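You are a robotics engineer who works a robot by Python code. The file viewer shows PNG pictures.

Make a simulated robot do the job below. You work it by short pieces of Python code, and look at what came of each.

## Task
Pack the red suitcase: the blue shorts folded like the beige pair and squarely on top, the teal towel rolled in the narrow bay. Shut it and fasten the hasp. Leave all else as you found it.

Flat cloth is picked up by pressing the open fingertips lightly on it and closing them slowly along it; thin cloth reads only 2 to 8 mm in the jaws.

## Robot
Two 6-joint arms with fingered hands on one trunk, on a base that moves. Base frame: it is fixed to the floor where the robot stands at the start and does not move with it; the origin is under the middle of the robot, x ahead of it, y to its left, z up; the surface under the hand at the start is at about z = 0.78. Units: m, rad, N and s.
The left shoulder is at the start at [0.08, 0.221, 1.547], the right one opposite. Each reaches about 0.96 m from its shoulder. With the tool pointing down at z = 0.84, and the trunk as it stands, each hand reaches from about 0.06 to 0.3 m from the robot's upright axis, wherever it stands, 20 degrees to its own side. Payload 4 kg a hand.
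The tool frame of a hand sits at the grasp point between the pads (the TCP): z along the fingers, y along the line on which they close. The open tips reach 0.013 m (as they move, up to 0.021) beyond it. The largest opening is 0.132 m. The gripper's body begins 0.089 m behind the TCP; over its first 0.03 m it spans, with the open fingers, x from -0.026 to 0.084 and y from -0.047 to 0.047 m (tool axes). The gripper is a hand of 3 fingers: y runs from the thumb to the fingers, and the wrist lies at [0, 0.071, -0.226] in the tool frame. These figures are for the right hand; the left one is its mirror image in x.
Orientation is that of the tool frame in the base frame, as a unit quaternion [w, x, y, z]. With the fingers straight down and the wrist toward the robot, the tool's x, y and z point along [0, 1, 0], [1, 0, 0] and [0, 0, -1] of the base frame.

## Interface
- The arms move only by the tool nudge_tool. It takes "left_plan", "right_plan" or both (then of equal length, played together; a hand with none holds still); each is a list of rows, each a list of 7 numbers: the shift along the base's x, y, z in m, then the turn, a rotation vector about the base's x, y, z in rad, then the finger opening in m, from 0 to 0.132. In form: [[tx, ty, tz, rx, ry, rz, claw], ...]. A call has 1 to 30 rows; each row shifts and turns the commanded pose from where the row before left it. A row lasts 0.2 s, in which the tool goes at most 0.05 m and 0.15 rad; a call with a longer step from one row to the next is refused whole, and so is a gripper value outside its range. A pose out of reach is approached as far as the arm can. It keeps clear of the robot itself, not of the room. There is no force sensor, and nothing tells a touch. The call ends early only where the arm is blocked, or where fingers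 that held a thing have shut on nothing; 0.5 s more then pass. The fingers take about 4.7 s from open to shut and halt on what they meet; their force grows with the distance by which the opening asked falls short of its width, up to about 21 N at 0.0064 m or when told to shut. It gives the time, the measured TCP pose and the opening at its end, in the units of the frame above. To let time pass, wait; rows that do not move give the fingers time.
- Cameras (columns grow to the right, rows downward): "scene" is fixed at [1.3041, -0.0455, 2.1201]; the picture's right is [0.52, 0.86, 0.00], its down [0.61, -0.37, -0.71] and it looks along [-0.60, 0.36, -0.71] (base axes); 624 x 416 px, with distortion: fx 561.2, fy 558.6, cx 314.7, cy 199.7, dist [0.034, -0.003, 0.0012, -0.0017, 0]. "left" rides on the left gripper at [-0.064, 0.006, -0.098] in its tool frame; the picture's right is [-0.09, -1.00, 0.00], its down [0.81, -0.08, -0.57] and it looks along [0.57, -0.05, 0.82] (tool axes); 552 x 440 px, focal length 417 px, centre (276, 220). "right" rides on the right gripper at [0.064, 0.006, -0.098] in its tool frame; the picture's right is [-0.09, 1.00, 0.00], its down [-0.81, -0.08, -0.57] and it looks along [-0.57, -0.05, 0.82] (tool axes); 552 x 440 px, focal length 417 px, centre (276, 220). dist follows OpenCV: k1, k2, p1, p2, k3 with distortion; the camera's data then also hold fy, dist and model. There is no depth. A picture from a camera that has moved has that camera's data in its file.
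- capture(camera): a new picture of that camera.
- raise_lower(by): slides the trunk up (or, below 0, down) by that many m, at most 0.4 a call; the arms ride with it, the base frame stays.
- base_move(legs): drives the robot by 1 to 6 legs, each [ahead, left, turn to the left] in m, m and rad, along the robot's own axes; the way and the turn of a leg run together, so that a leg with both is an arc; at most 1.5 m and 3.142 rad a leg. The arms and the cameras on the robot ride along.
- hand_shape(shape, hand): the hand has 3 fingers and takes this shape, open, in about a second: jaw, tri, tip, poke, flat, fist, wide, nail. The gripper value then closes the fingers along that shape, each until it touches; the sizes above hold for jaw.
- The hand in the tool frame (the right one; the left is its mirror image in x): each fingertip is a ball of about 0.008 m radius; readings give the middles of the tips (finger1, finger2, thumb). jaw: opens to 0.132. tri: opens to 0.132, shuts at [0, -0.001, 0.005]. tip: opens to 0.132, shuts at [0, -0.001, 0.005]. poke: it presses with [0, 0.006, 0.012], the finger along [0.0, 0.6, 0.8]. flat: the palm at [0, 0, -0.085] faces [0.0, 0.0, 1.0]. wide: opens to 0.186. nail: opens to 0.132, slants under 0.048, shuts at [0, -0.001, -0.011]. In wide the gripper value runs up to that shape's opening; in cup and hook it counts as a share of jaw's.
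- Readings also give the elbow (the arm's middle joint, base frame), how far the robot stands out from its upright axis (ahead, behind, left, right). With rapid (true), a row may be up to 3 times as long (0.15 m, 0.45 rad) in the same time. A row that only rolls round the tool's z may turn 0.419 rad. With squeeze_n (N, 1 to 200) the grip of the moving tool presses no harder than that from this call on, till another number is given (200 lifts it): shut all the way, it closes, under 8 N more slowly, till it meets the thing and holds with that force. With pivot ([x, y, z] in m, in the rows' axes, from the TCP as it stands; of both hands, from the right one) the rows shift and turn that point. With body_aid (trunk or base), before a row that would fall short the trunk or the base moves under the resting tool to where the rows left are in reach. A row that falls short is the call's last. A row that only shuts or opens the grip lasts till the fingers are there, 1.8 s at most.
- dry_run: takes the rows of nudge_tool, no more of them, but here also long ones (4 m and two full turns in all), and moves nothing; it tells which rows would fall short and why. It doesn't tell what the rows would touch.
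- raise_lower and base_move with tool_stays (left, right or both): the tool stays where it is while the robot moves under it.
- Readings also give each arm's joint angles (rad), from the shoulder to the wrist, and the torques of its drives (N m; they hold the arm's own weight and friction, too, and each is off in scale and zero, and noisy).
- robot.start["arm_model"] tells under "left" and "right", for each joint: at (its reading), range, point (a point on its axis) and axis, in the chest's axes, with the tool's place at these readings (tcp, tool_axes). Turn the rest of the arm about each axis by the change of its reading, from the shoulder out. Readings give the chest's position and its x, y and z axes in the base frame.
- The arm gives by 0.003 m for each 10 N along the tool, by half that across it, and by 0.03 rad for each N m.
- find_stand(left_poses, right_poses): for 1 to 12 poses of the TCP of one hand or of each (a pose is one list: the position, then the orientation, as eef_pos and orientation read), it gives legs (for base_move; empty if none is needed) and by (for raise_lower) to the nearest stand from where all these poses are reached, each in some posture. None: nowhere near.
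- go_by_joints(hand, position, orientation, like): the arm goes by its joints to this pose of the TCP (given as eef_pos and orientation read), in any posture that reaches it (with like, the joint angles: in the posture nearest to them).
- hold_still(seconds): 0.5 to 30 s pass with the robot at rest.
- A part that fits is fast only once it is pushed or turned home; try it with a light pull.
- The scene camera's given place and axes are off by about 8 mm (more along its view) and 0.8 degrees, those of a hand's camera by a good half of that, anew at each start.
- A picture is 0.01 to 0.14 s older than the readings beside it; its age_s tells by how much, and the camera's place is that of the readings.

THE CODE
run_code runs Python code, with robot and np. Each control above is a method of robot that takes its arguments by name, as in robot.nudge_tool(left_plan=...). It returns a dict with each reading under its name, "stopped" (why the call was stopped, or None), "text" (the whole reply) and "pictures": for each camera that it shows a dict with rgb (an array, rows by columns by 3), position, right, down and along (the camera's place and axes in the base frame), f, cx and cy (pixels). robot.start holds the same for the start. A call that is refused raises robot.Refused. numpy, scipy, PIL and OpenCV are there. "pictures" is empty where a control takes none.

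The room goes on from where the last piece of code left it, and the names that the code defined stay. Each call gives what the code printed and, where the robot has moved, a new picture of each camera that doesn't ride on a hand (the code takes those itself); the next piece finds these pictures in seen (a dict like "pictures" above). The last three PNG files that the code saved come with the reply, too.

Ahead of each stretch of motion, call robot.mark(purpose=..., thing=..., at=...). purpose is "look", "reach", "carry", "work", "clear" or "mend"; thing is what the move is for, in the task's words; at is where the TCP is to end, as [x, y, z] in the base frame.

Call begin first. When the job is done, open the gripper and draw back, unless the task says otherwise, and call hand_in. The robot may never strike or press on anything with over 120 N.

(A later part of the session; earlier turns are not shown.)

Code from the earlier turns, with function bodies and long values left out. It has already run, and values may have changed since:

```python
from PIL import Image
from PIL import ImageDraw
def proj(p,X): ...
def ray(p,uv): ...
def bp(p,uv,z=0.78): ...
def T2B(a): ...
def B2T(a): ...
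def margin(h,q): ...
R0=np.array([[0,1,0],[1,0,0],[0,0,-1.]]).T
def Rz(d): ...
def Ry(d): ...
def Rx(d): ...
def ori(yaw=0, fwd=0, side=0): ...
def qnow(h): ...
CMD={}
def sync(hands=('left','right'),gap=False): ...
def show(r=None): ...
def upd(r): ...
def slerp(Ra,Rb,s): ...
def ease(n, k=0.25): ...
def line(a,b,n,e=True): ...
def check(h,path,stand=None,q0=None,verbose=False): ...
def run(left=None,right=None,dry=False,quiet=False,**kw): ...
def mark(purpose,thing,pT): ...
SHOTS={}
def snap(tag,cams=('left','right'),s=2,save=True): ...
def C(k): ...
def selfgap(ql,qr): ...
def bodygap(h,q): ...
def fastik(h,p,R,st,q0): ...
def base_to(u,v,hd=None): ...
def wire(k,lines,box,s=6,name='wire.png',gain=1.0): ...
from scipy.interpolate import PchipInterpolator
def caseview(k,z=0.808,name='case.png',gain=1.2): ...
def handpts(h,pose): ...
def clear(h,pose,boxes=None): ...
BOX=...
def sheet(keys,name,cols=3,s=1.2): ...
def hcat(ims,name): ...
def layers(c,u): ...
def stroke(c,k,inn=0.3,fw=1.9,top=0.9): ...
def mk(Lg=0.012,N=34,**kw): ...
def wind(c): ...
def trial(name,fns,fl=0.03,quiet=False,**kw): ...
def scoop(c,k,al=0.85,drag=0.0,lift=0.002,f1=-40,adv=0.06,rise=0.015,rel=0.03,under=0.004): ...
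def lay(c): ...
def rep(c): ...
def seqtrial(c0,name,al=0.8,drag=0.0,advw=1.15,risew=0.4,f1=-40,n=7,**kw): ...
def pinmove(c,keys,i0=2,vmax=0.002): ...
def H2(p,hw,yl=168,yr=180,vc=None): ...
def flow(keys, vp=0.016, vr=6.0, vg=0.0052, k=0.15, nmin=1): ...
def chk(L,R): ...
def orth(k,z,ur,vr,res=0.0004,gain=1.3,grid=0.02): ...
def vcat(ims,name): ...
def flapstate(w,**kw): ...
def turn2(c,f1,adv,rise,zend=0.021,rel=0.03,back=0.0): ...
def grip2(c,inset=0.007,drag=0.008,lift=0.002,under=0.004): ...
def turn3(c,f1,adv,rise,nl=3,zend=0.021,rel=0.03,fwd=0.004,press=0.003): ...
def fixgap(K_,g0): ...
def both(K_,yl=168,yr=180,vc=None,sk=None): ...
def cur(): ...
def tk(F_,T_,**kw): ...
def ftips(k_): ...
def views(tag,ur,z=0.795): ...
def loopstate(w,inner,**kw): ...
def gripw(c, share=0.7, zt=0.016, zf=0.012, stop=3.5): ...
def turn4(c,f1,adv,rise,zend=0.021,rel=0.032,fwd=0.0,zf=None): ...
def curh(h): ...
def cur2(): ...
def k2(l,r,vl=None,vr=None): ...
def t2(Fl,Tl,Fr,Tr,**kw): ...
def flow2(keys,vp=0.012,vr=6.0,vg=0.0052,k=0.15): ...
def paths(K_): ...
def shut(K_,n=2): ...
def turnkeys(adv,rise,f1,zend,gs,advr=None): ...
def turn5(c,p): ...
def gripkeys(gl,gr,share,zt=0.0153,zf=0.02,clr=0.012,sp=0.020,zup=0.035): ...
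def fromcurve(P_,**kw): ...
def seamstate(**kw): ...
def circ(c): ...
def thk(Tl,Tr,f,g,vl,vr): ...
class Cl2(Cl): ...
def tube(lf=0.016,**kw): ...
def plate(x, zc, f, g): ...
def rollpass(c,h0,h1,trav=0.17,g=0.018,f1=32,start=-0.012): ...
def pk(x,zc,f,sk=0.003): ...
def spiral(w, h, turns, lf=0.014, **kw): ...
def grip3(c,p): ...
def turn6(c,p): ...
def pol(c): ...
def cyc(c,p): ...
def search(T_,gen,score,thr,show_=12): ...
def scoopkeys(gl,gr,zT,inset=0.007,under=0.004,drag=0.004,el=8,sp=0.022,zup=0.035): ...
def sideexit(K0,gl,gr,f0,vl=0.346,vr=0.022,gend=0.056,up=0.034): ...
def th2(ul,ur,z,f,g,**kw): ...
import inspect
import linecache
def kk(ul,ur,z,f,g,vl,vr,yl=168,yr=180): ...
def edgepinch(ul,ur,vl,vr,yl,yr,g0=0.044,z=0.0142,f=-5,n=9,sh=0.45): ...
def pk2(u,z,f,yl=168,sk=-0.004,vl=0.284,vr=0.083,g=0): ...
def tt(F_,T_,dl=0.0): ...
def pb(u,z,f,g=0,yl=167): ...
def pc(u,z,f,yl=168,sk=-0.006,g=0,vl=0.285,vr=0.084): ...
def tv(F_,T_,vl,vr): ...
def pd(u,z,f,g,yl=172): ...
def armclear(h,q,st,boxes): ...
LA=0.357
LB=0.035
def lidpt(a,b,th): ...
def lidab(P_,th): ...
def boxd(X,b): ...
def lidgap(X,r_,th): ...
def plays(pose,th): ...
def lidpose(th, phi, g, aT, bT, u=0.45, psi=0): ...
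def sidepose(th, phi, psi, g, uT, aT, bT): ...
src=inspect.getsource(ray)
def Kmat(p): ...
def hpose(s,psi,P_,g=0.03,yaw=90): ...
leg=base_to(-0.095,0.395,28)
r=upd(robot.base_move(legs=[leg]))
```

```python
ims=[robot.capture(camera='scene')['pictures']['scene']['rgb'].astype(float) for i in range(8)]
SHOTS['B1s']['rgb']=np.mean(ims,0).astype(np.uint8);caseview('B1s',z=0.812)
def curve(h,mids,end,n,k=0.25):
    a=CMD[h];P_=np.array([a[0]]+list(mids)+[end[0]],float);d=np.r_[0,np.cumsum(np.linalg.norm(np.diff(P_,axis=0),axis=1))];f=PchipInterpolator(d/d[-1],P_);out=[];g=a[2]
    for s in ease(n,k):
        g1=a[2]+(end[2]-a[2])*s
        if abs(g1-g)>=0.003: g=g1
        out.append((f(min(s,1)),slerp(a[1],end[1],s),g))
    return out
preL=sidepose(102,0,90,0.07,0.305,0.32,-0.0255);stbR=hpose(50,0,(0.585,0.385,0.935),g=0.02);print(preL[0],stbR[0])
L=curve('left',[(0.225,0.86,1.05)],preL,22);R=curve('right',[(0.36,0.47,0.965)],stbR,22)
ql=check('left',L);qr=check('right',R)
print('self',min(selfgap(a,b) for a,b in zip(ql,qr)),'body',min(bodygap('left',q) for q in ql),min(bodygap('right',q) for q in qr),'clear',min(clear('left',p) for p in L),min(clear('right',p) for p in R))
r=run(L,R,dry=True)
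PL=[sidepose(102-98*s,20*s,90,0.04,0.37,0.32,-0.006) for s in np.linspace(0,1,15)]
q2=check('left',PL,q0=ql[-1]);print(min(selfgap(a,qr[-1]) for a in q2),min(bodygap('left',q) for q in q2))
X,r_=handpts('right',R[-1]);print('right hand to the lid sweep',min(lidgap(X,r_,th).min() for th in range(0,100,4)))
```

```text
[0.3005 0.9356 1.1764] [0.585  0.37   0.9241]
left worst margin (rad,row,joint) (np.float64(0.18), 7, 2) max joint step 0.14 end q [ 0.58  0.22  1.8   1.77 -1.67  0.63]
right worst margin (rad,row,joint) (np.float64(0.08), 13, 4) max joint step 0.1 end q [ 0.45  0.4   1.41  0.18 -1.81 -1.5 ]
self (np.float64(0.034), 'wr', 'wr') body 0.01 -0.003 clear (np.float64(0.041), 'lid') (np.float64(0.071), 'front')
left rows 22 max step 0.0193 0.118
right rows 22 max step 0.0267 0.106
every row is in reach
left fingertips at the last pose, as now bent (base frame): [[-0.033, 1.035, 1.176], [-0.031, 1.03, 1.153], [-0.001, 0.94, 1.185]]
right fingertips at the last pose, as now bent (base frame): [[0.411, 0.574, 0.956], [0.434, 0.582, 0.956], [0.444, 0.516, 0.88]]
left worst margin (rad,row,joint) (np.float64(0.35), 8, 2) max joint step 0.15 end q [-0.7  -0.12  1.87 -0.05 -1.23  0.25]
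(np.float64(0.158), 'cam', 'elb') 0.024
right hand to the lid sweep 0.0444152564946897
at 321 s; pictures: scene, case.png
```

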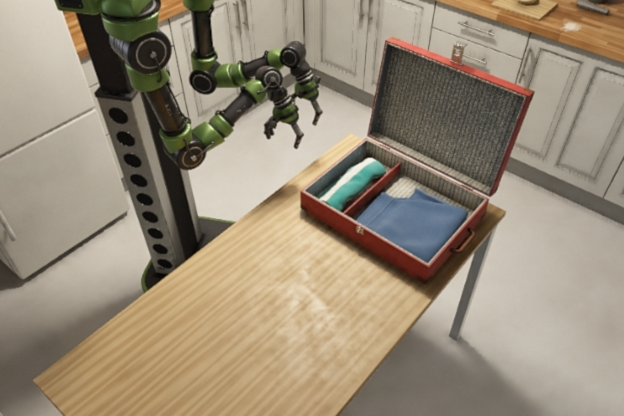

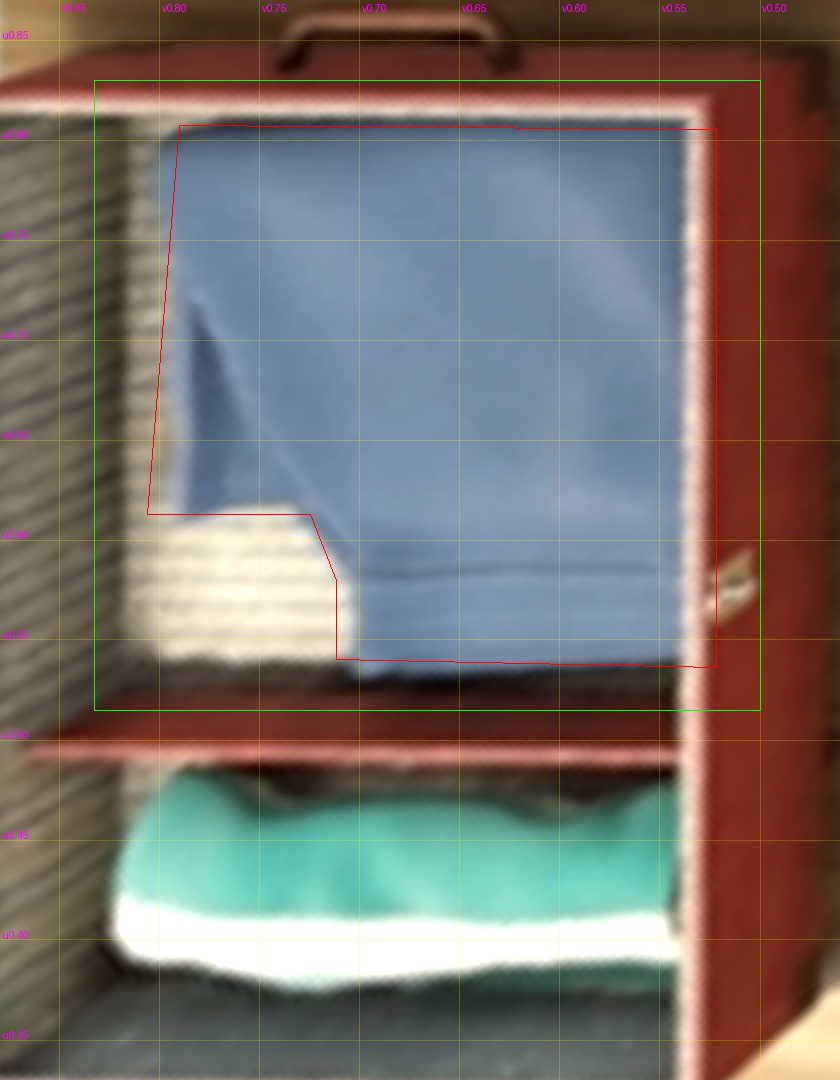

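```python
stbR=hpose(54,0,(0.585,0.385,0.935),g=0.02)
L=curve('left',[(0.225,0.86,1.05)],preL,22);R=curve('right',[(0.36,0.46,0.945)],stbR,22)
ql=check('left',L);qr=check('right',R)
print('self',min(selfgap(a,b) for a,b in zip(ql,qr)),'clear',min(clear('left',p) for p in L),min(clear('right',p) for p in R))
r=run(L,R,dry=True)
if 'fall short' not in r['text']:
    run(L,R)
    snap('B2',cams=('left','right','scene'),save=False)
    def lidwire(k,th,s=1.6):
        p=C(k);im=Image.fromarray(p['rgb']);im=im.resize((int(im.width*s),int(im.height*s)),Image.LANCZOS);d=ImageDraw.Draw(im)
        def ln(A,B,col):
            P_=np.array([np.array(A)*(1-t)+np.array(B)*t for t in np.linspace(0,1,30)]);uv=proj(p,T2B(P_));uv=uv[uv[:,0]>-5000]
            if len(uv)>1: d.line([tuple((x+0.5)*s) for x in uv],fill=col)
        cs=[(0,0),(LA,0),(LA,LB),(0,LB)]
        for i in range(4):
            for u in (0.355,0.841): ln([u,*lidpt(*cs[i],th)],[u,*lidpt(*cs[(i+1)%4],th)],(0,255,0))
            ln([0.355,*lidpt(*cs[i],th)],[0.841,*lidpt(*cs[i],th)],(0,255,0))
        for z in (0.78,0.865):
            cb=[(0.355,0.495),(0.841,0.495),(0.841,0.85),(0.355,0.85)]
            for i in range(4): ln([*cb[i],z],[*cb[(i+1)%4],z],(0,255,255))
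        ln([0.5955,0.4837,0.848],[0.5955,0.495,0.848],(255,255,0))
        return im
    hcat([lidwire('B2l',102),lidwire('B2r',102)],'a.png')
```

```text
left worst margin (rad,row,joint) (np.float64(0.18), 7, 2) max joint step 0.14 end q [ 0.58  0.22  1.8   1.77 -1.67  0.63]
right worst margin (rad,row,joint) (np.float64(0.14), 14, 4) max joint step 0.11 end q [ 0.47  0.4   1.39  0.25 -1.78 -1.51]
self (np.float64(0.035), 'wr', 'wr') clear (np.float64(0.041), 'lid') (np.float64(0.054), 'front')
left rows 22 max step 0.0193 0.118
right rows 22 max step 0.0266 0.107
every row is in reach
left fingertips at the last pose, as now bent (base frame): [[-0.033, 1.035, 1.176], [-0.031, 1.03, 1.153], [-0.001, 0.94, 1.185]]
right fingertips at the last pose, as now bent (base frame): [[0.412, 0.573, 0.958], [0.434, 0.581, 0.958], [0.443, 0.52, 0.878]]
t 325.9 stopped None stand [-0.098  0.392 27.478  1.409]
left [0.3052 0.9366 1.1748] err [ 0.0047  0.001  -0.0016] rot [0.    0.004 0.005] gap 0.0719 tips [[-0.0125, 0.0444, 0.0053], [0.0126, 0.044, 0.0045], [-0.0001, -0.0457, 0.0041]]
    q [0.588, 0.192, 0.0, 1.826, 1.77, -1.674, 0.63] tau [0.09, 12.19, -0.01, 6.18, 0.93, 0.57, -0.15]
right [0.5896 0.3715 0.9214] err [ 0.0046  0.0007 -0.0017] rot [ 0.001  0.002 -0.002] gap 0.0231 tips [[0.0114, 0.0187, 0.0043], [-0.0121, 0.0196, 0.0047], [-0.0002, -0.0197, 0.0036]]
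    q [0.483, 0.379, 0.0, 1.412, 0.253, -1.785, -1.518] tau [-1.0, 14.74, 1.71, 7.9, 0.67, -0.33, -0.01]
at 326 s; pictures: scene, a.png
```

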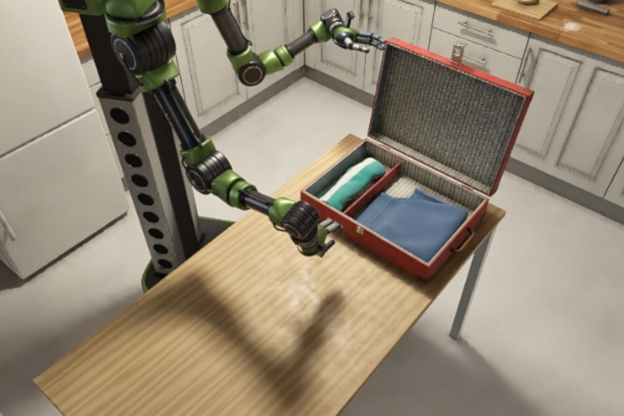

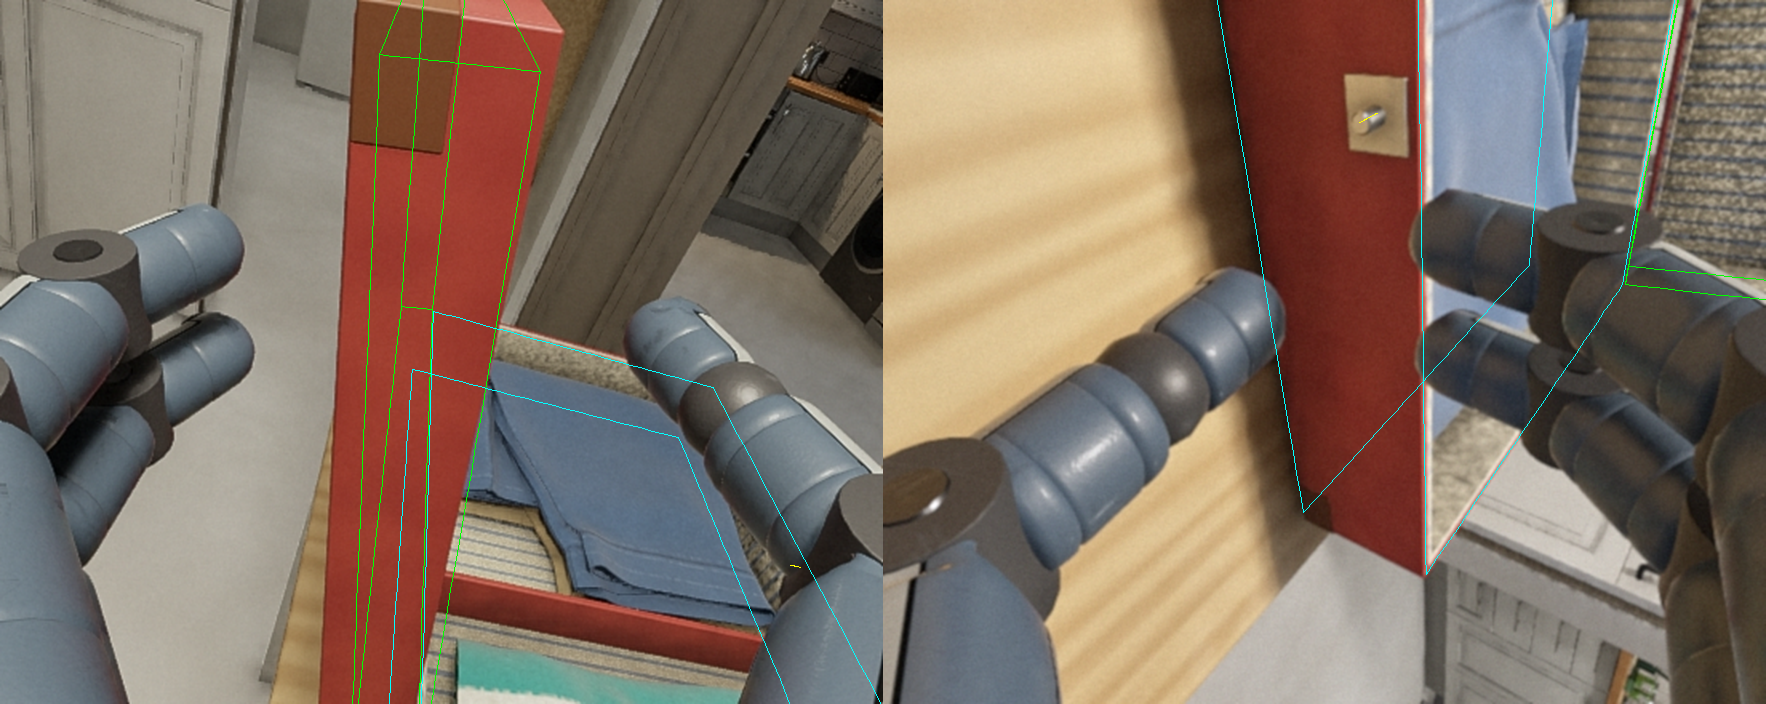

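```python
sync()
def hit(k,uv,ax,val,s=1.0):
    p=C(k);d=B2T(ray(p,(np.array(uv,float)+0.5)/s-0.5)[0]);o=B2T(p['position']);return o+d*(val-o[ax])/d[ax]
for nm,uv in [('top inner',(563,30)),('top mid',(462,13)),('corner plate lo out',(352,142)),('corner plate lo in',(442,152)),('outer low',(320,700)),('inner low',(421,690)),('inner mid',(500,330)),('outer mid',(336,400))]:
    P_=hit('B2l',uv,0,0.354,1.6);print(nm,np.round(P_,4),np.round(lidab(P_[1:],102)[0],4))
s5=lambda a:((np.array(a,float)+.5)/5-.5+np.array([280,20]))
for nm,uv,u in [('scene near top inner',(530,103),0.354),('near top outer',(560,86),0.354),('far top inner',(1243,382),0.841),('far top outer',(1275,357),0.841),('far low inner',(1052,880),0.841),('far low outer',(1083,852),0.841),('base far back',(1045,893),0.841),('base far front',(745,1235),0.841),('base near front',(106,858),0.354)]:
    P_=hit('B0s',s5(uv),0,u);print(nm,np.round(P_,4),np.round(lidab(P_[1:],102)[0],4))
Image.fromarray(C('B2r')['rgb']).crop((250,20,400,140)).resize((1200,960),Image.BICUBIC).save('a.png')
```

```text
top inner [0.354  0.9249 1.2255] [ 0.3658 -0.0032]
top mid [0.354  0.9461 1.2221] [0.3669 0.0182]
corner plate lo out [0.354  0.9617 1.189 ] [0.3378 0.0404]
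corner plate lo in [0.354  0.9413 1.1931] [0.3375 0.0195]
outer low [0.354  0.9186 0.9435] [0.0887 0.0492]
inner low [0.354  0.8785 0.9654] [0.1018 0.0054]
inner mid [0.354  0.9112 1.151 ] [ 0.2901 -0.0012]
outer mid [0.354  0.9487 1.113 ] [0.2607 0.0435]
scene near top inner [0.354  0.9224 1.2158] [ 0.3558 -0.0036]
near top outer [0.354  0.9569 1.2129] [0.3602 0.0307]
far top inner [0.841  0.9137 1.2185] [ 0.3567 -0.0127]
far top outer [0.841  0.9602 1.2106] [0.3586 0.0344]
far low inner [0.841  0.8452 0.8772] [ 0.0086 -0.0088]
far low outer [0.841  0.8925 0.8665] [0.0079 0.0397]
base far back [0.841  0.839  0.8704] [ 0.0006 -0.0135]
base far front [0.841  0.4785 0.8757] [-0.0691 -0.3671]
base near front [0.354  0.4926 0.8614] [-0.0802 -0.3504]
at 326 s; pictures: a.png
```

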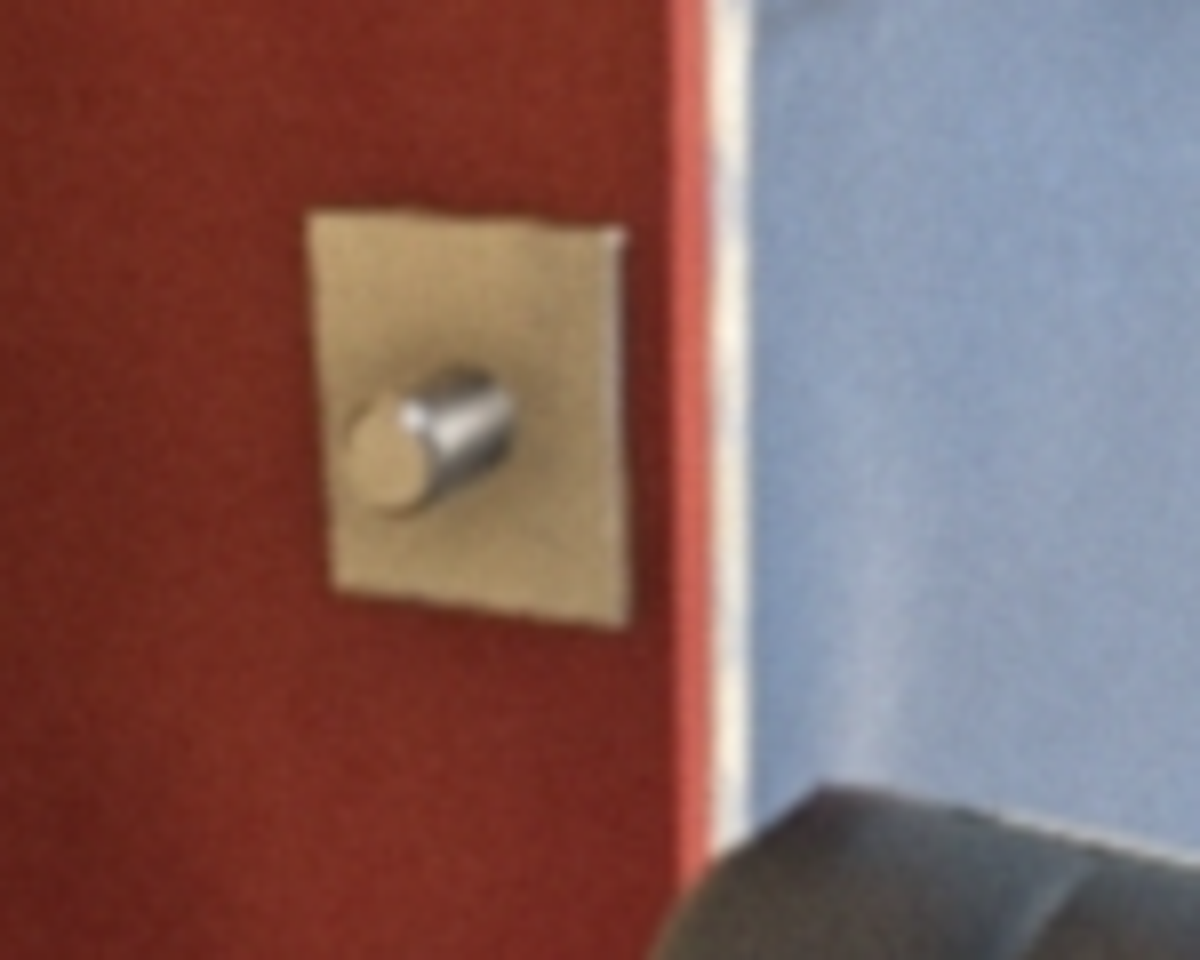

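```python
HG=np.array([0.859,0.866]);LA=0.364;LB=0.043;TH0=100.3
def playsL(pose,th):
    X,r_=handpts('left',pose);d=lidgap(X,r_,th);return round(d[30:45].min(),4),round(d[:30].min(),4),round(d[45:].min(),3)
for phi in (0,10,20):
    print(phi,[(uT,playsL(sidepose(50,phi,90,0.051,uT,0.325,-0.008),50)) for uT in (0.358,0.364,0.370,0.376)])
mid=sidepose(TH0,0,90,0.066,0.342,0.325,0.0215-0.041)
L=line(CMD['left'],mid,4);check('left',L);print([playsL(p,TH0) for p in L])
run(L,None);snap('B3',cams=('left',),save=False);lidwire('B3l',TH0,2).save('a.png')
```

```text
0 [(0.358, (np.float64(-0.0005), np.float64(0.0075), np.float64(0.085))), (0.364, (np.float64(-0.0005), np.float64(0.0075), np.float64(0.08))), (0.37, (np.float64(0.0015), np.float64(0.0075), np.float64(0.074))), (0.376, (np.float64(0.0051), np.float64(0.0075), np.float64(0.068)))]
10 [(0.358, (np.float64(-0.0005), np.float64(0.0065), np.float64(0.077))), (0.364, (np.float64(-0.0005), np.float64(0.0065), np.float64(0.072))), (0.37, (np.float64(0.0015), np.float64(0.0065), np.float64(0.066))), (0.376, (np.float64(0.0041), np.float64(0.0065), np.float64(0.06)))]
20 [(0.358, (np.float64(-0.0005), np.float64(0.0035), np.float64(0.069))), (0.364, (np.float64(-0.0005), np.float64(0.0035), np.float64(0.064))), (0.37, (np.float64(0.0012), np.float64(0.0035), np.float64(0.058))), (0.376, (np.float64(0.0029), np.float64(0.0035), np.float64(0.053)))]
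left worst margin (rad,row,joint) (np.float64(0.34), 0, 4) max joint step 0.02 end q [ 0.53  0.26  1.76  1.73 -1.63  0.6 ]
[(np.float64(0.0361), np.float64(0.036), np.float64(0.126)), (np.float64(0.0274), np.float64(0.0273), np.float64(0.116)), (np.float64(0.0194), np.float64(0.0193), np.float64(0.107)), (np.float64(0.0149), np.float64(0.0149), np.float64(0.101))]
t 327.7 stopped None stand [-0.098  0.392 27.478  1.409]
left [0.3374 0.9384 1.1812] err [-0.0001  0.0002 -0.0007] rot [ 0.001 -0.005  0.005] gap 0.065 tips [[-0.0125, 0.0417, 0.0045], [0.012, 0.0405, 0.0053], [0.0004, -0.0416, 0.0042]]
    q [0.529, 0.244, 0.0, 1.775, 1.733, -1.63, 0.593] tau [0.63, 13.47, 0.25, 6.74, 0.97, 0.38, -0.18]
right [0.5896 0.3716 0.9213] err [ 0.      0.0001 -0.0001] rot [0.    0.002 0.001] gap 0.0231 tips [[0.0114, 0.0187, 0.0043], [-0.0121, 0.0196, 0.0047], [-0.0002, -0.0197, 0.0036]]
    q [0.483, 0.379, 0.0, 1.412, 0.253, -1.785, -1.518] tau [-0.94, 14.67, 1.55, 8.2, 0.63, -0.22, -0.05]
at 328 s; pictures: scene, a.png
```

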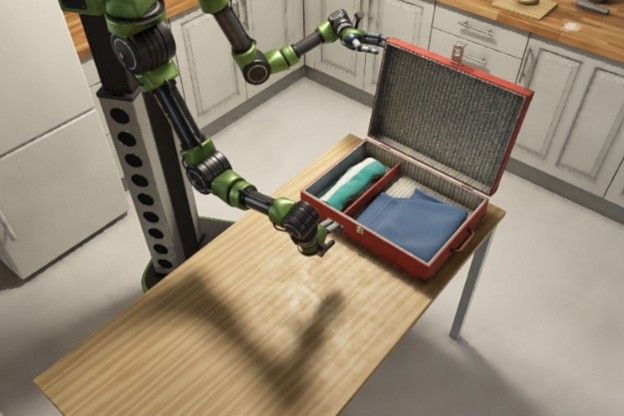

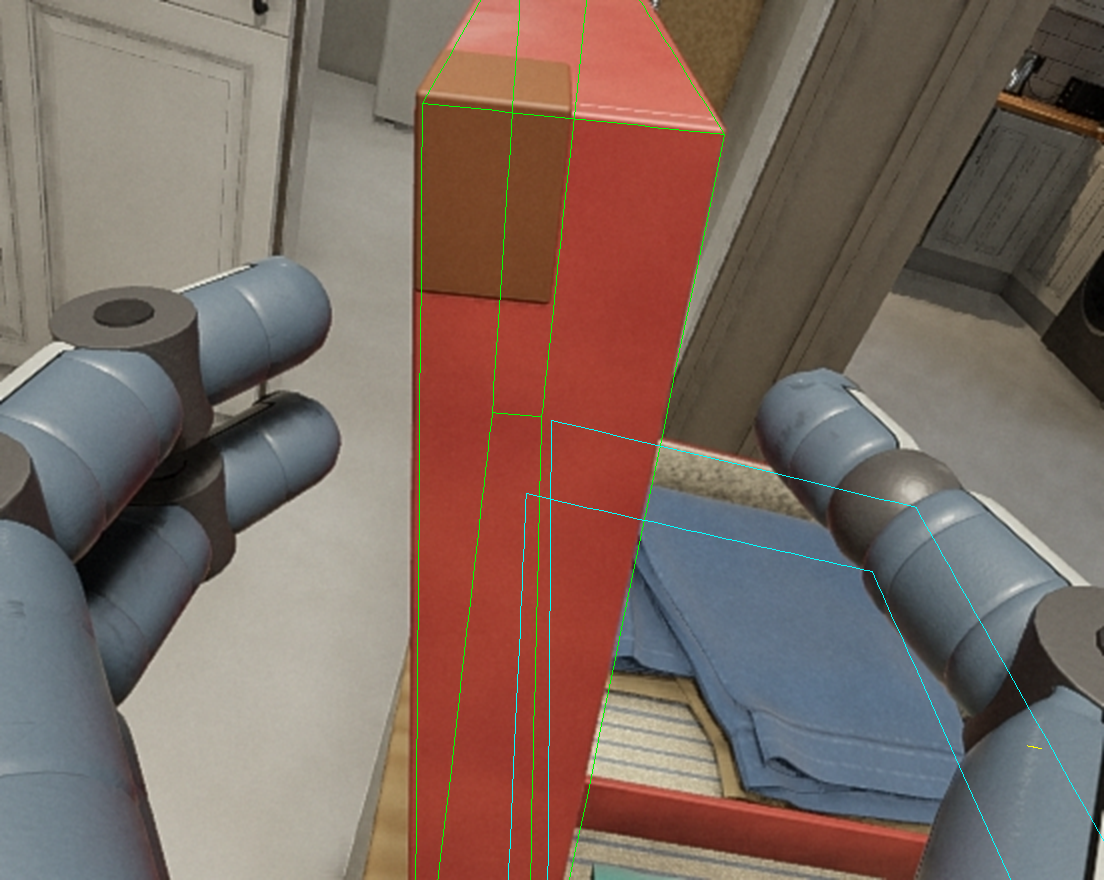

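```python
def LP(th,uT=0.368,bT=-0.009,g=0.0505): return sidepose(th,20*np.clip((TH0-th)/90,0,1),90,g,uT,0.325,bT)
a=LP(TH0,bT=-0.012)
L=line(CMD['left'],a,4,e=False)+[LP(TH0+(48-TH0)*s,bT=-0.012+0.003*min(1,3*s)) for s in ease(19,0.25)]
ql=check('left',L);print([playsL(p,TH0) for p in L[:4]],min(bodygap('left',q) for q in ql))
r=run(L,None,dry=True)
if 'fall short' not in r['text']:
    mark('work','red suitcase lid',[0.36,0.535,0.91])
    run(L,None);snap('B4',cams=('left','right','scene'),save=False);hcat([lidwire('B4l',48),lidwire('B4r',48)],'a.png')
    wire('B4s',[],(280,20,560,300),s=5,name='w.png',gain=1.2)
```

```text
left worst margin (rad,row,joint) (np.float64(0.32), 22, 2) max joint step 0.07 end q [-0.09 -0.04  2.24  0.89 -1.6   0.23]
[(np.float64(0.0103), np.float64(0.0102), np.float64(0.095)), (np.float64(0.0073), np.float64(0.007), np.float64(0.088)), (np.float64(0.0054), np.float64(0.005), np.float64(0.082)), (np.float64(0.0041), np.float64(0.003), np.float64(0.076))] 0.026
left rows 23 max step 0.0191 0.06
every row is in reach
left fingertips at the last pose, as now bent (base frame): [[0.138, 0.769, 1.159], [0.133, 0.784, 1.141], [0.138, 0.714, 1.096]]
t 333.7 stopped None stand [-0.098  0.39  27.469  1.409]
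left [0.3701 0.6597 1.1238] err [-0.0002 -0.0001 -0.0001] rot [ 0.002 -0.001 -0.005] gap 0.0512 tips [[-0.0122, 0.0335, 0.0049], [0.0116, 0.0333, 0.0052], [-0.0001, -0.0347, 0.0041]]
    q [-0.084, -0.054, 0.0, 2.246, 0.892, -1.595, 0.218] tau [1.58, 9.21, 0.33, 6.61, 0.45, 1.13, -0.1]
right [0.5899 0.3707 0.9212] err [ 0.0004 -0.0008 -0.0002] rot [0.    0.002 0.001] gap 0.0231 tips [[0.0114, 0.0187, 0.0043], [-0.0121, 0.0196, 0.0047], [-0.0002, -0.0197, 0.0036]]
    q [0.483, 0.379, 0.0, 1.41, 0.251, -1.784, -1.518] tau [-1.19, 14.23, 1.65, 8.15, 0.63, -0.19, -0.06]
at 334 s; pictures: scene, a.png, w.png
```

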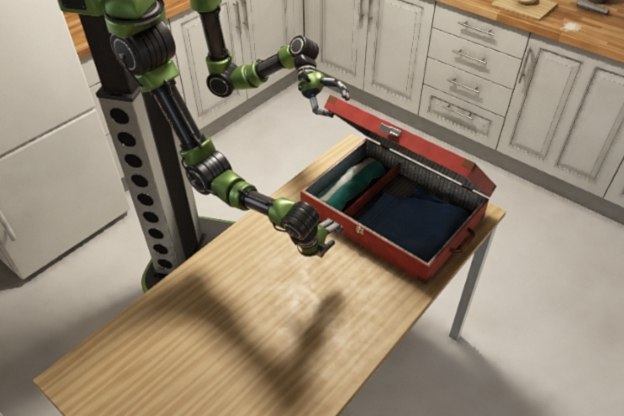

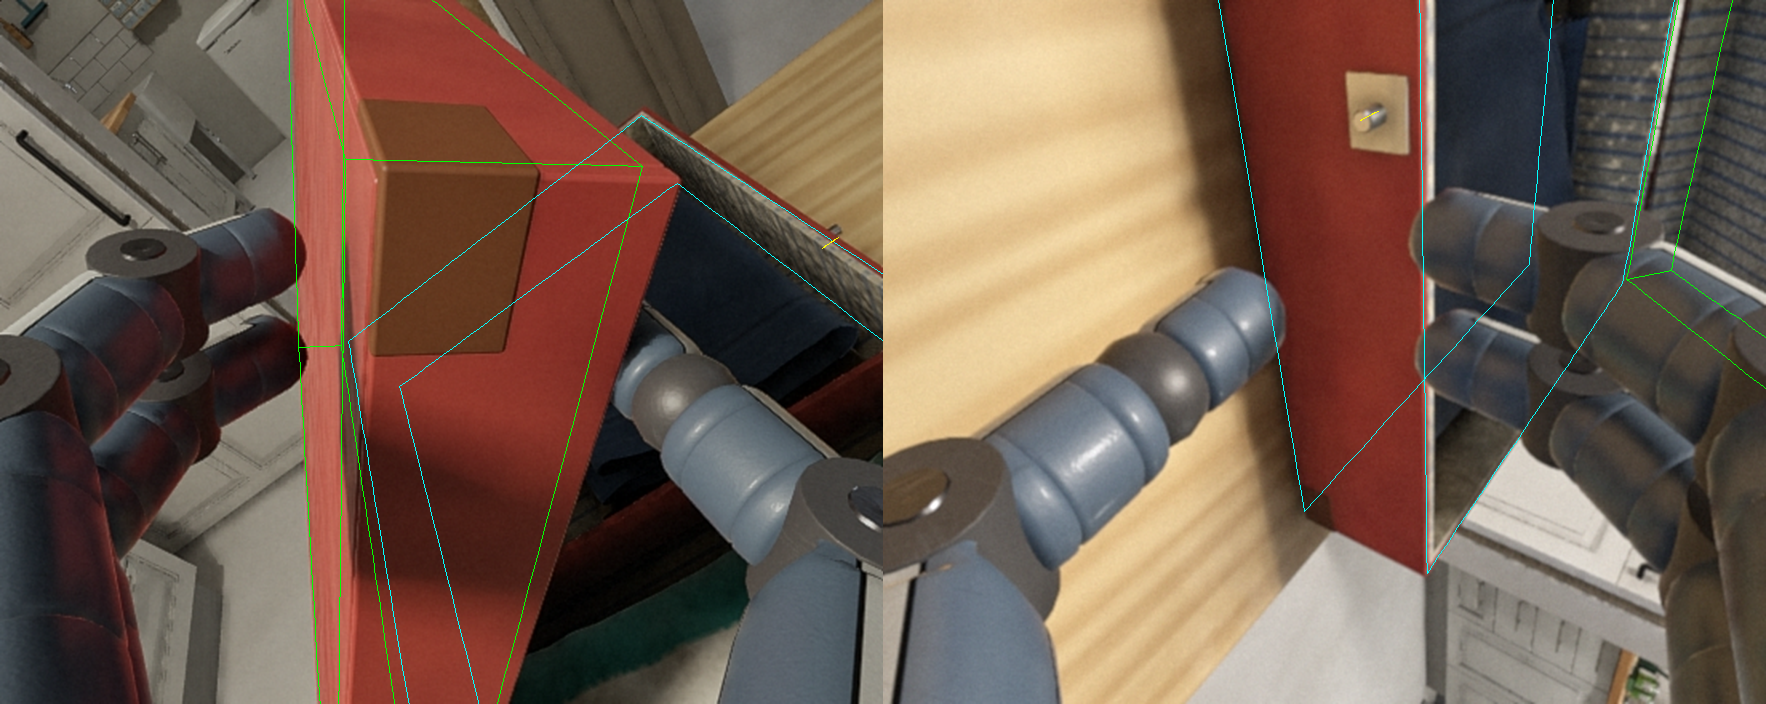

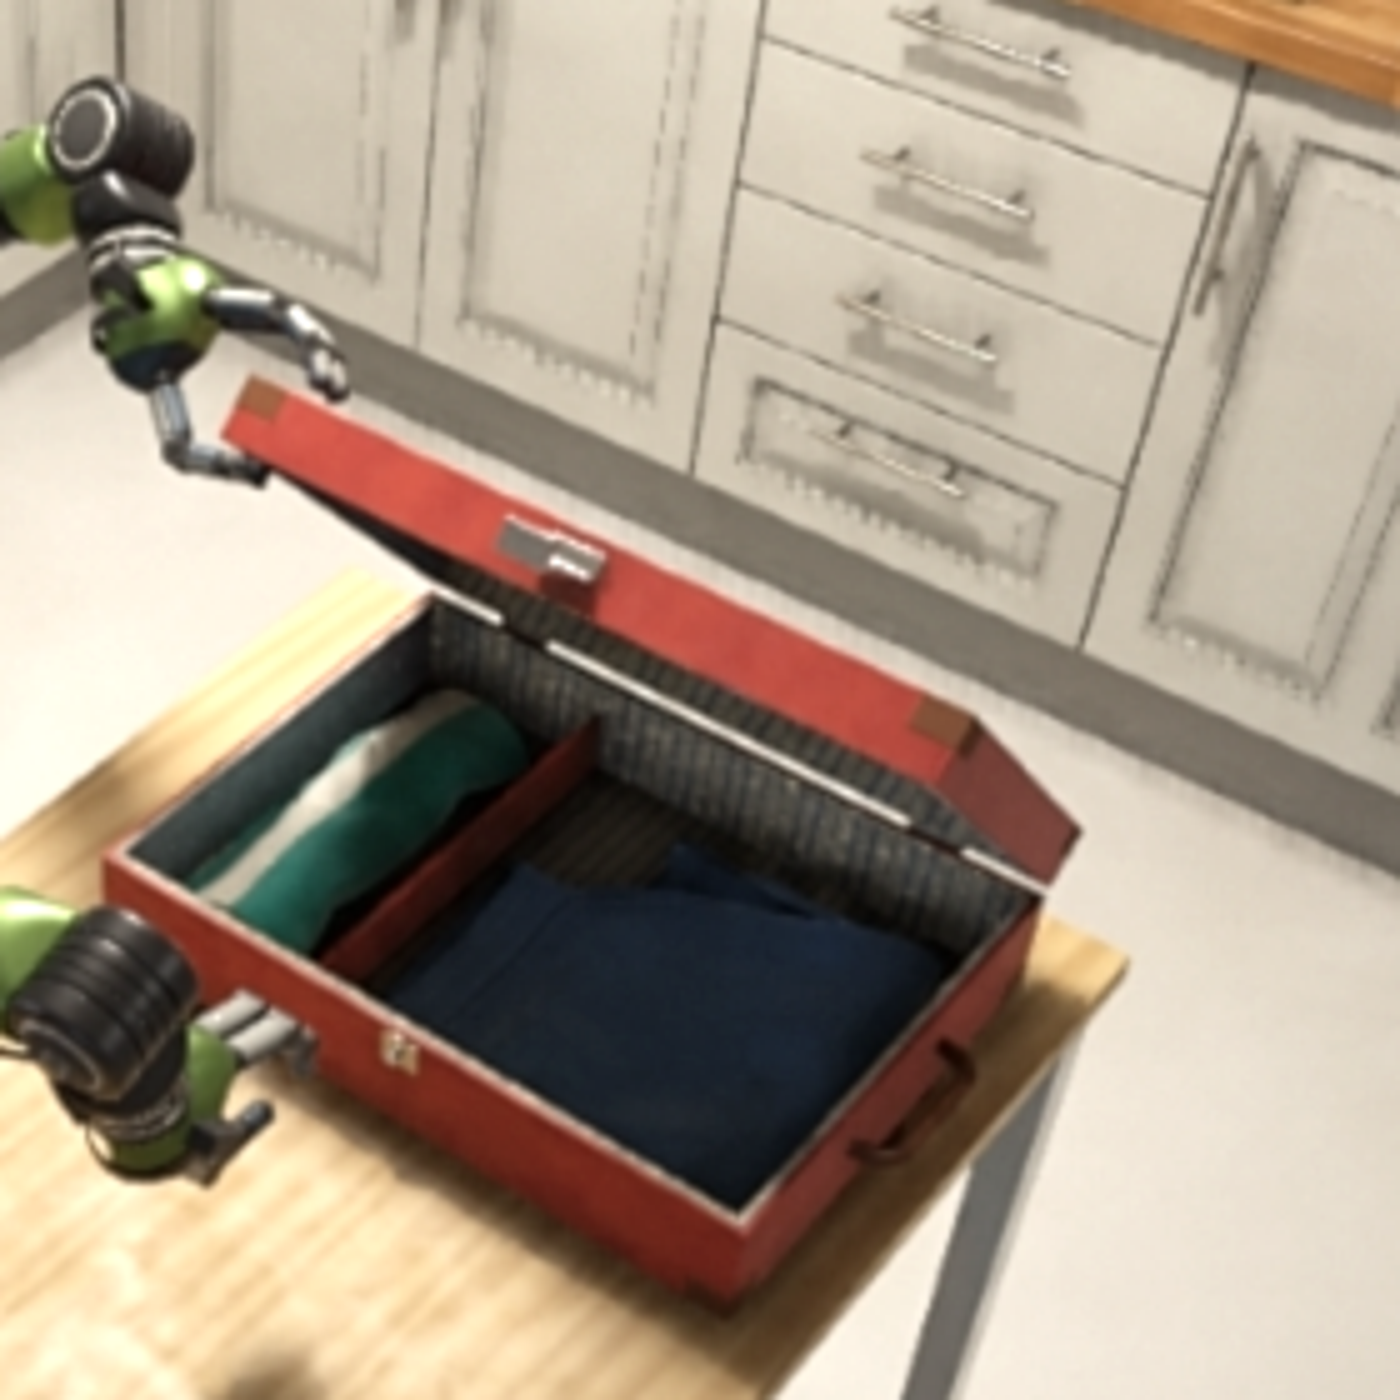

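```python
L=[LP(48+(6.0-48)*s) for s in ease(17,0.3)]
ql=check('left',L);print(min(bodygap('left',q) for q in ql),min(selfgap(q,qnow('right')) for q in ql))
BOX.pop('lid',None);BOX['table']=((0.222,0.883),(-0.409,0.915),(0.75,0.78));print([clear('left',p) for p in L[-3:]])
r=run(L,None,dry=True)
if 'fall short' not in r['text']:
    run(L,None);snap('B5',cams=('left','right','scene'),save=False);hcat([lidwire('B5l',6),lidwire('B5r',6)],'a.png')
    wire('B5s',[],(270,110,470,300),s=6,name='w.png',gain=1.2)
```

```text
left worst margin (rad,row,joint) (np.float64(0.32), 0, 2) max joint step 0.07 end q [-0.69 -0.14  1.93 -0.01 -1.26  0.24]
0.024 (np.float64(0.162), 'cam', 'elb')
[(np.float64(0.02), 'near'), (np.float64(0.013), 'near'), (np.float64(0.009), 'near')]
left rows 17 max step 0.018 0.056
every row is in reach
left fingertips at the last pose, as now bent (base frame): [[0.195, 0.628, 0.954], [0.187, 0.651, 0.952], [0.17, 0.626, 0.889]]
t 337.7 stopped None stand [-0.098  0.391 27.478  1.409]
left [0.3744 0.5388 0.9231] err [-0.0007  0.0006 -0.0005] rot [ 0.002 -0.002 -0.001] gap 0.0512 tips [[-0.0122, 0.0335, 0.0049], [0.0116, 0.0333, 0.0052], [-0.0001, -0.0347, 0.0041]]
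    q [-0.696, -0.15, 0.0, 1.929, -0.021, -1.241, 0.244] tau [0.34, 8.12, 0.39, 8.07, -0.21, 1.21, -0.05]
right [0.5901 0.3708 0.9211] err [ 0.0005 -0.0007 -0.0003] rot [0.    0.002 0.001] gap 0.0231 tips [[0.0114, 0.0187, 0.0043], [-0.0121, 0.0196, 0.0047], [-0.0002, -0.0197, 0.0036]]
    q [0.483, 0.38, 0.0, 1.41, 0.251, -1.784, -1.518] tau [-1.17, 14.28, 1.73, 8.09, 0.61, -0.2, -0.07]
at 338 s; pictures: scene, a.png, w.png
```

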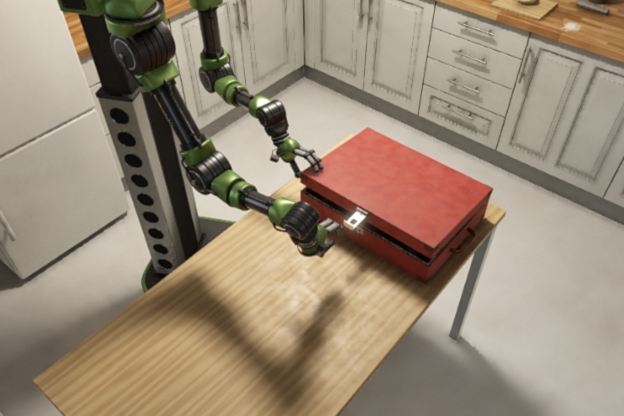

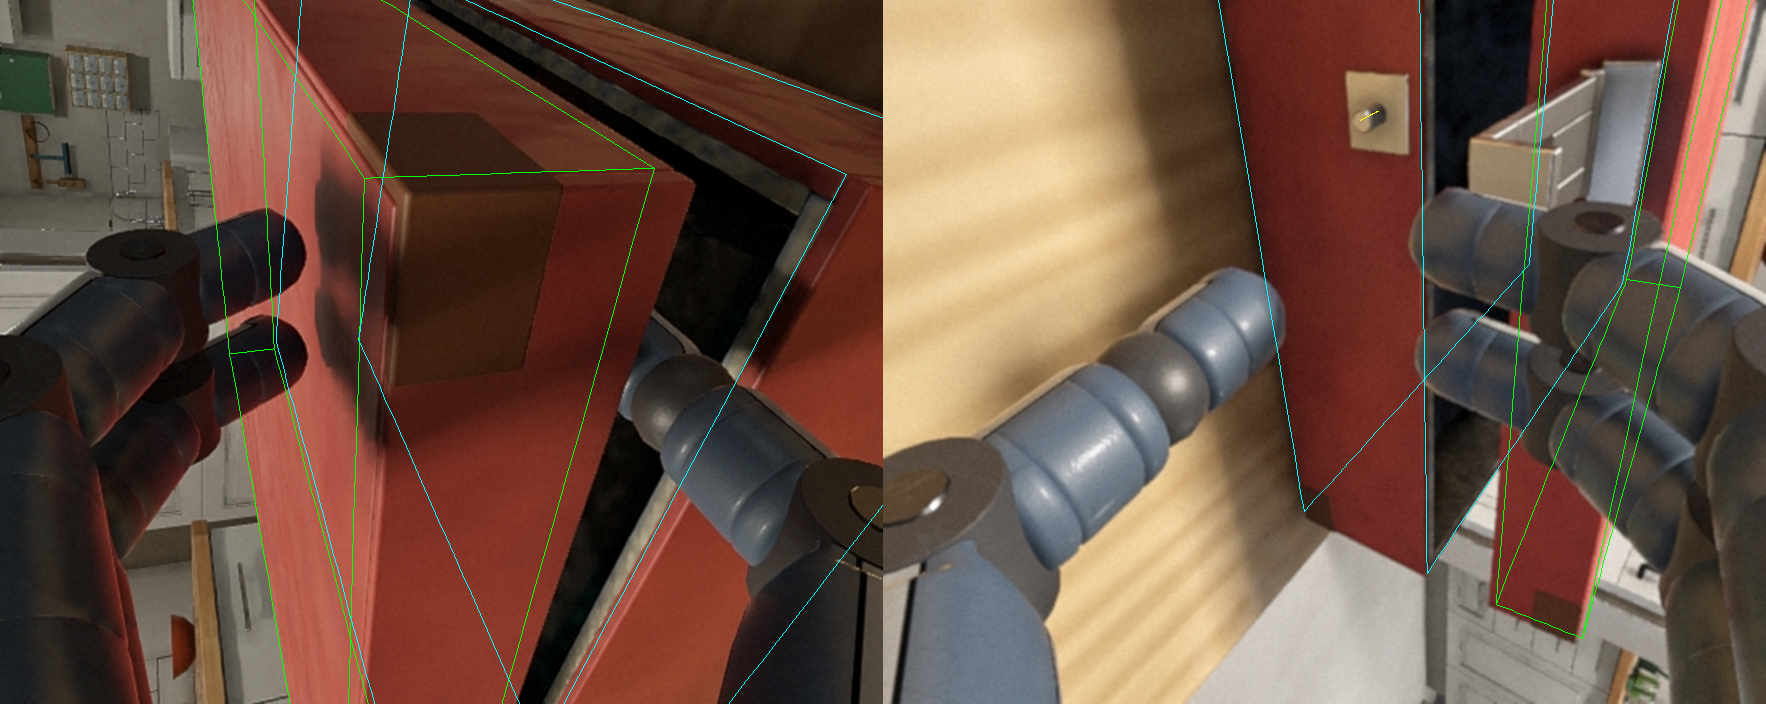

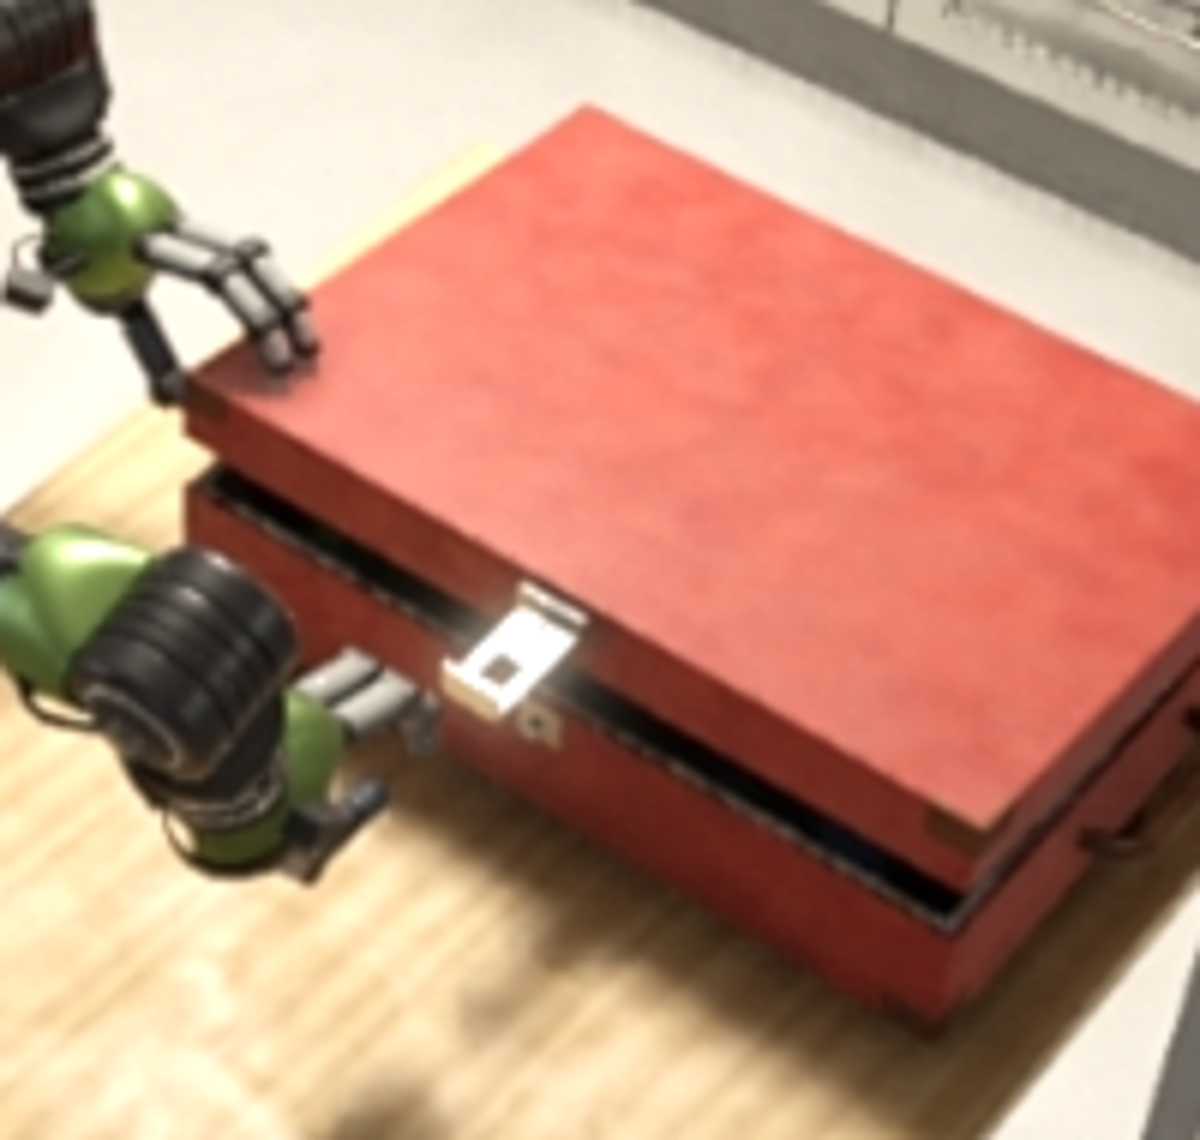

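```python
print('rim',[np.round(hit('B5l',uv,0,0.354,1.6),4) for uv in [(868,188),(590,665)]],'lid rim',np.round(hit('B5l',(695,182),0,0.354,1.6),4))
p0,R0_,g0=CMD['left'];T0=p0+R0_@np.array([0,-(g0/2+0.008),0.0045]);print('thumb',T0)
def byT(T_,R_,g): return (np.array(T_)-R_@np.array([0,-(g/2+0.008),0.0045]),R_,g)
Rw=ori(0,70);vT=T0[1]
L=[byT((u,vT,z),slerp(R0_,Rw,min(1,(i+1)/4)),g0) for i,(u,z) in enumerate([(0.366,0.887),(0.363,0.883),(0.359,0.879),(0.355,0.877),(0.352,0.875),(0.349,0.873),(0.346,0.870),(0.341,0.868),(0.335,0.870)])]
a=L[-1];end=(np.array([0.47,0.575,0.95]),ori(0,32),0.0)
P_=np.array([a[0],(0.338,0.545,0.945),(0.365,0.555,0.982),(0.425,0.567,0.975),end[0]]);d=np.r_[0,np.cumsum(np.linalg.norm(np.diff(P_,axis=0),axis=1))];f=PchipInterpolator(d/d[-1],P_);g=g0
for i,s in enumerate(ease(14,0.2)):
    g=max(0,g-0.0051) if i>=3 else g
    L.append((f(min(s,1)),slerp(a[1],end[1],np.clip((s-0.1)/0.9,0,1)),g))
BOXC=dict(BOX);BOXC['case']=((0.354,0.841),(0.495,0.859),(0.78,0.909))
ql=check('left',L);print([float(clear('left',p)[0]) for p in L[:9]],[float(clear('left',p,{'c':BOXC['case']})[0]) for p in L[7:]],min(selfgap(q,qnow('right')) for q in ql))
r=run(L,None,dry=True)
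```

```text
rim [array([0.354 , 0.4967, 0.8594]), array([0.354 , 0.6353, 0.864 ])] lid rim [0.354  0.4982 0.8965]
thumb [0.368  0.5348 0.891 ]
left worst margin (rad,row,joint) (np.float64(-0.06), 22, 4) max joint step 0.14 end q [-0.56  0.49  1.43  0.02 -2.07  0.09]
[0.007, 0.005, 0.003, 0.002, 0.001, 0.001, 0.001, 0.006, 0.012] [0.004, 0.01, 0.012, 0.014, 0.016, 0.02, 0.029, 0.04, 0.039, 0.039, 0.04, 0.04, 0.038, 0.032, 0.026, 0.023] (np.float64(0.152), 'cam', 'elb')
left rows 23 max step 0.0199 0.061
left hand would fall short: row 20, 21 (row 20: joint 5 at its end (1 is at the shoulder); short by 0.015 m and 0.07 rad; the last pose is in reach with the trunk moved by 0.05 m; with body_aid the robot looks for a place from which the rows are in reach)
left fingertips at the last pose, as now bent (base frame): [[0.287, 0.696, 0.963], [0.28, 0.719, 0.964], [0.228, 0.688, 0.928]]
at 338 s; pictures: scene
```

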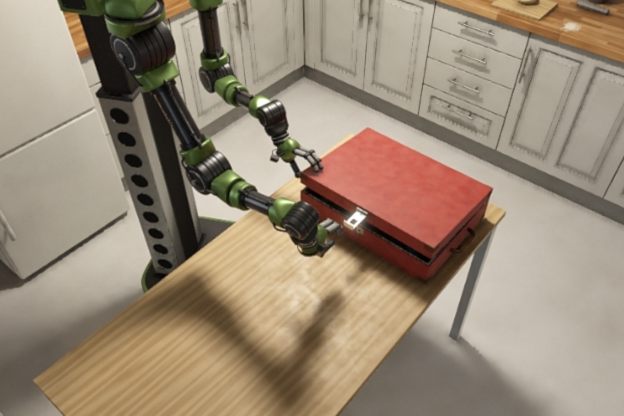

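```python
L=[byT((u,vT,z),slerp(R0_,Rw,min(1,(i+1)/4)),g0) for i,(u,z) in enumerate([(0.366,0.887),(0.363,0.883),(0.359,0.8785),(0.355,0.8762),(0.352,0.8742),(0.349,0.872),(0.346,0.869),(0.341,0.867),(0.335,0.870)])]
a=L[-1];end=(np.array([0.565,0.61,0.945]),ori(0,39),0.0)
P_=np.array([a[0],(0.338,0.545,0.945),(0.372,0.557,0.980),(0.47,0.585,0.972),end[0]]);d=np.r_[0,np.cumsum(np.linalg.norm(np.diff(P_,axis=0),axis=1))];f=PchipInterpolator(d/d[-1],P_);g=g0
for i,s in enumerate(ease(16,0.2)):
    g=max(0,g-0.0051) if i>=3 else g
    L.append((f(min(s,1)),slerp(a[1],end[1],np.clip((s-0.1)/0.9,0,1)),g))
ql=check('left',L);print([float(clear('left',p,{'c':BOXC['case']})[0]) for p in L[7:]],min(selfgap(q,qnow('right')) for q in ql),[round(p[2],3) for p in L])
r=run(L,None,dry=True)
if 'fall short' not in r['text']:
    run(L[:9],None,quiet=True)
    mark('reach','red suitcase lid',[0.565,0.61,0.92])
    run(L[9:],None);snap('B6',cams=('left','right','scene'),save=False);hcat([lidwire('B6l',0),lidwire('B6r',0)],'a.png')
    wire('B6s',[],(270,110,470,300),s=6,name='w.png',gain=1.0)
```

```text
left worst margin (rad,row,joint) (np.float64(0.17), 20, 4) max joint step 0.14 end q [-0.5   0.69  1.06  0.   -1.77  0.02]
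[0.004, 0.01, 0.012, 0.014, 0.015, 0.02, 0.03, 0.029, 0.031, 0.032, 0.033, 0.033, 0.032, 0.03, 0.026, 0.02, 0.017, 0.015] (np.float64(0.154), 'cam', 'elb') [0.051, 0.051, 0.051, 0.051, 0.051, 0.051, 0.051, 0.051, 0.051, 0.051, 0.051, 0.051, 0.045, 0.04, 0.035, 0.03, 0.025, 0.02, 0.015, 0.01, 0.005, 0, 0, 0, 0]
left rows 25 max step 0.0249 0.044
every row is in reach
left fingertips at the last pose, as now bent (base frame): [[0.364, 0.76, 0.962], [0.357, 0.783, 0.962], [0.309, 0.754, 0.92]]
t 343.8 stopped None stand [-0.097  0.39  27.478  1.409]
left [0.5646 0.6107 0.9452] err [-0.0004  0.0007  0.0002] rot [ 0.001 -0.001 -0.005] gap 0.0 tips [[-0.0122, 0.0048, 0.0051], [0.0119, 0.0034, 0.0051], [0.0001, -0.004, 0.0028]]
    q [-0.501, 0.672, 0.0, 1.089, -0.002, -1.775, 0.014] tau [0.28, 22.08, 0.14, 6.42, -0.07, 0.34, 0.02]
right [0.59   0.3708 0.9211] err [ 0.0004 -0.0007 -0.0003] rot [0.    0.002 0.001] gap 0.0231 tips [[0.0114, 0.0187, 0.0043], [-0.0121, 0.0196, 0.0047], [-0.0002, -0.0197, 0.0036]]
    q [0.483, 0.377, 0.0, 1.417, 0.253, -1.787, -1.518] tau [-1.03, 14.52, 1.66, 8.07, 0.62, -0.24, -0.08]
at 344 s; pictures: scene, a.png, w.png
```

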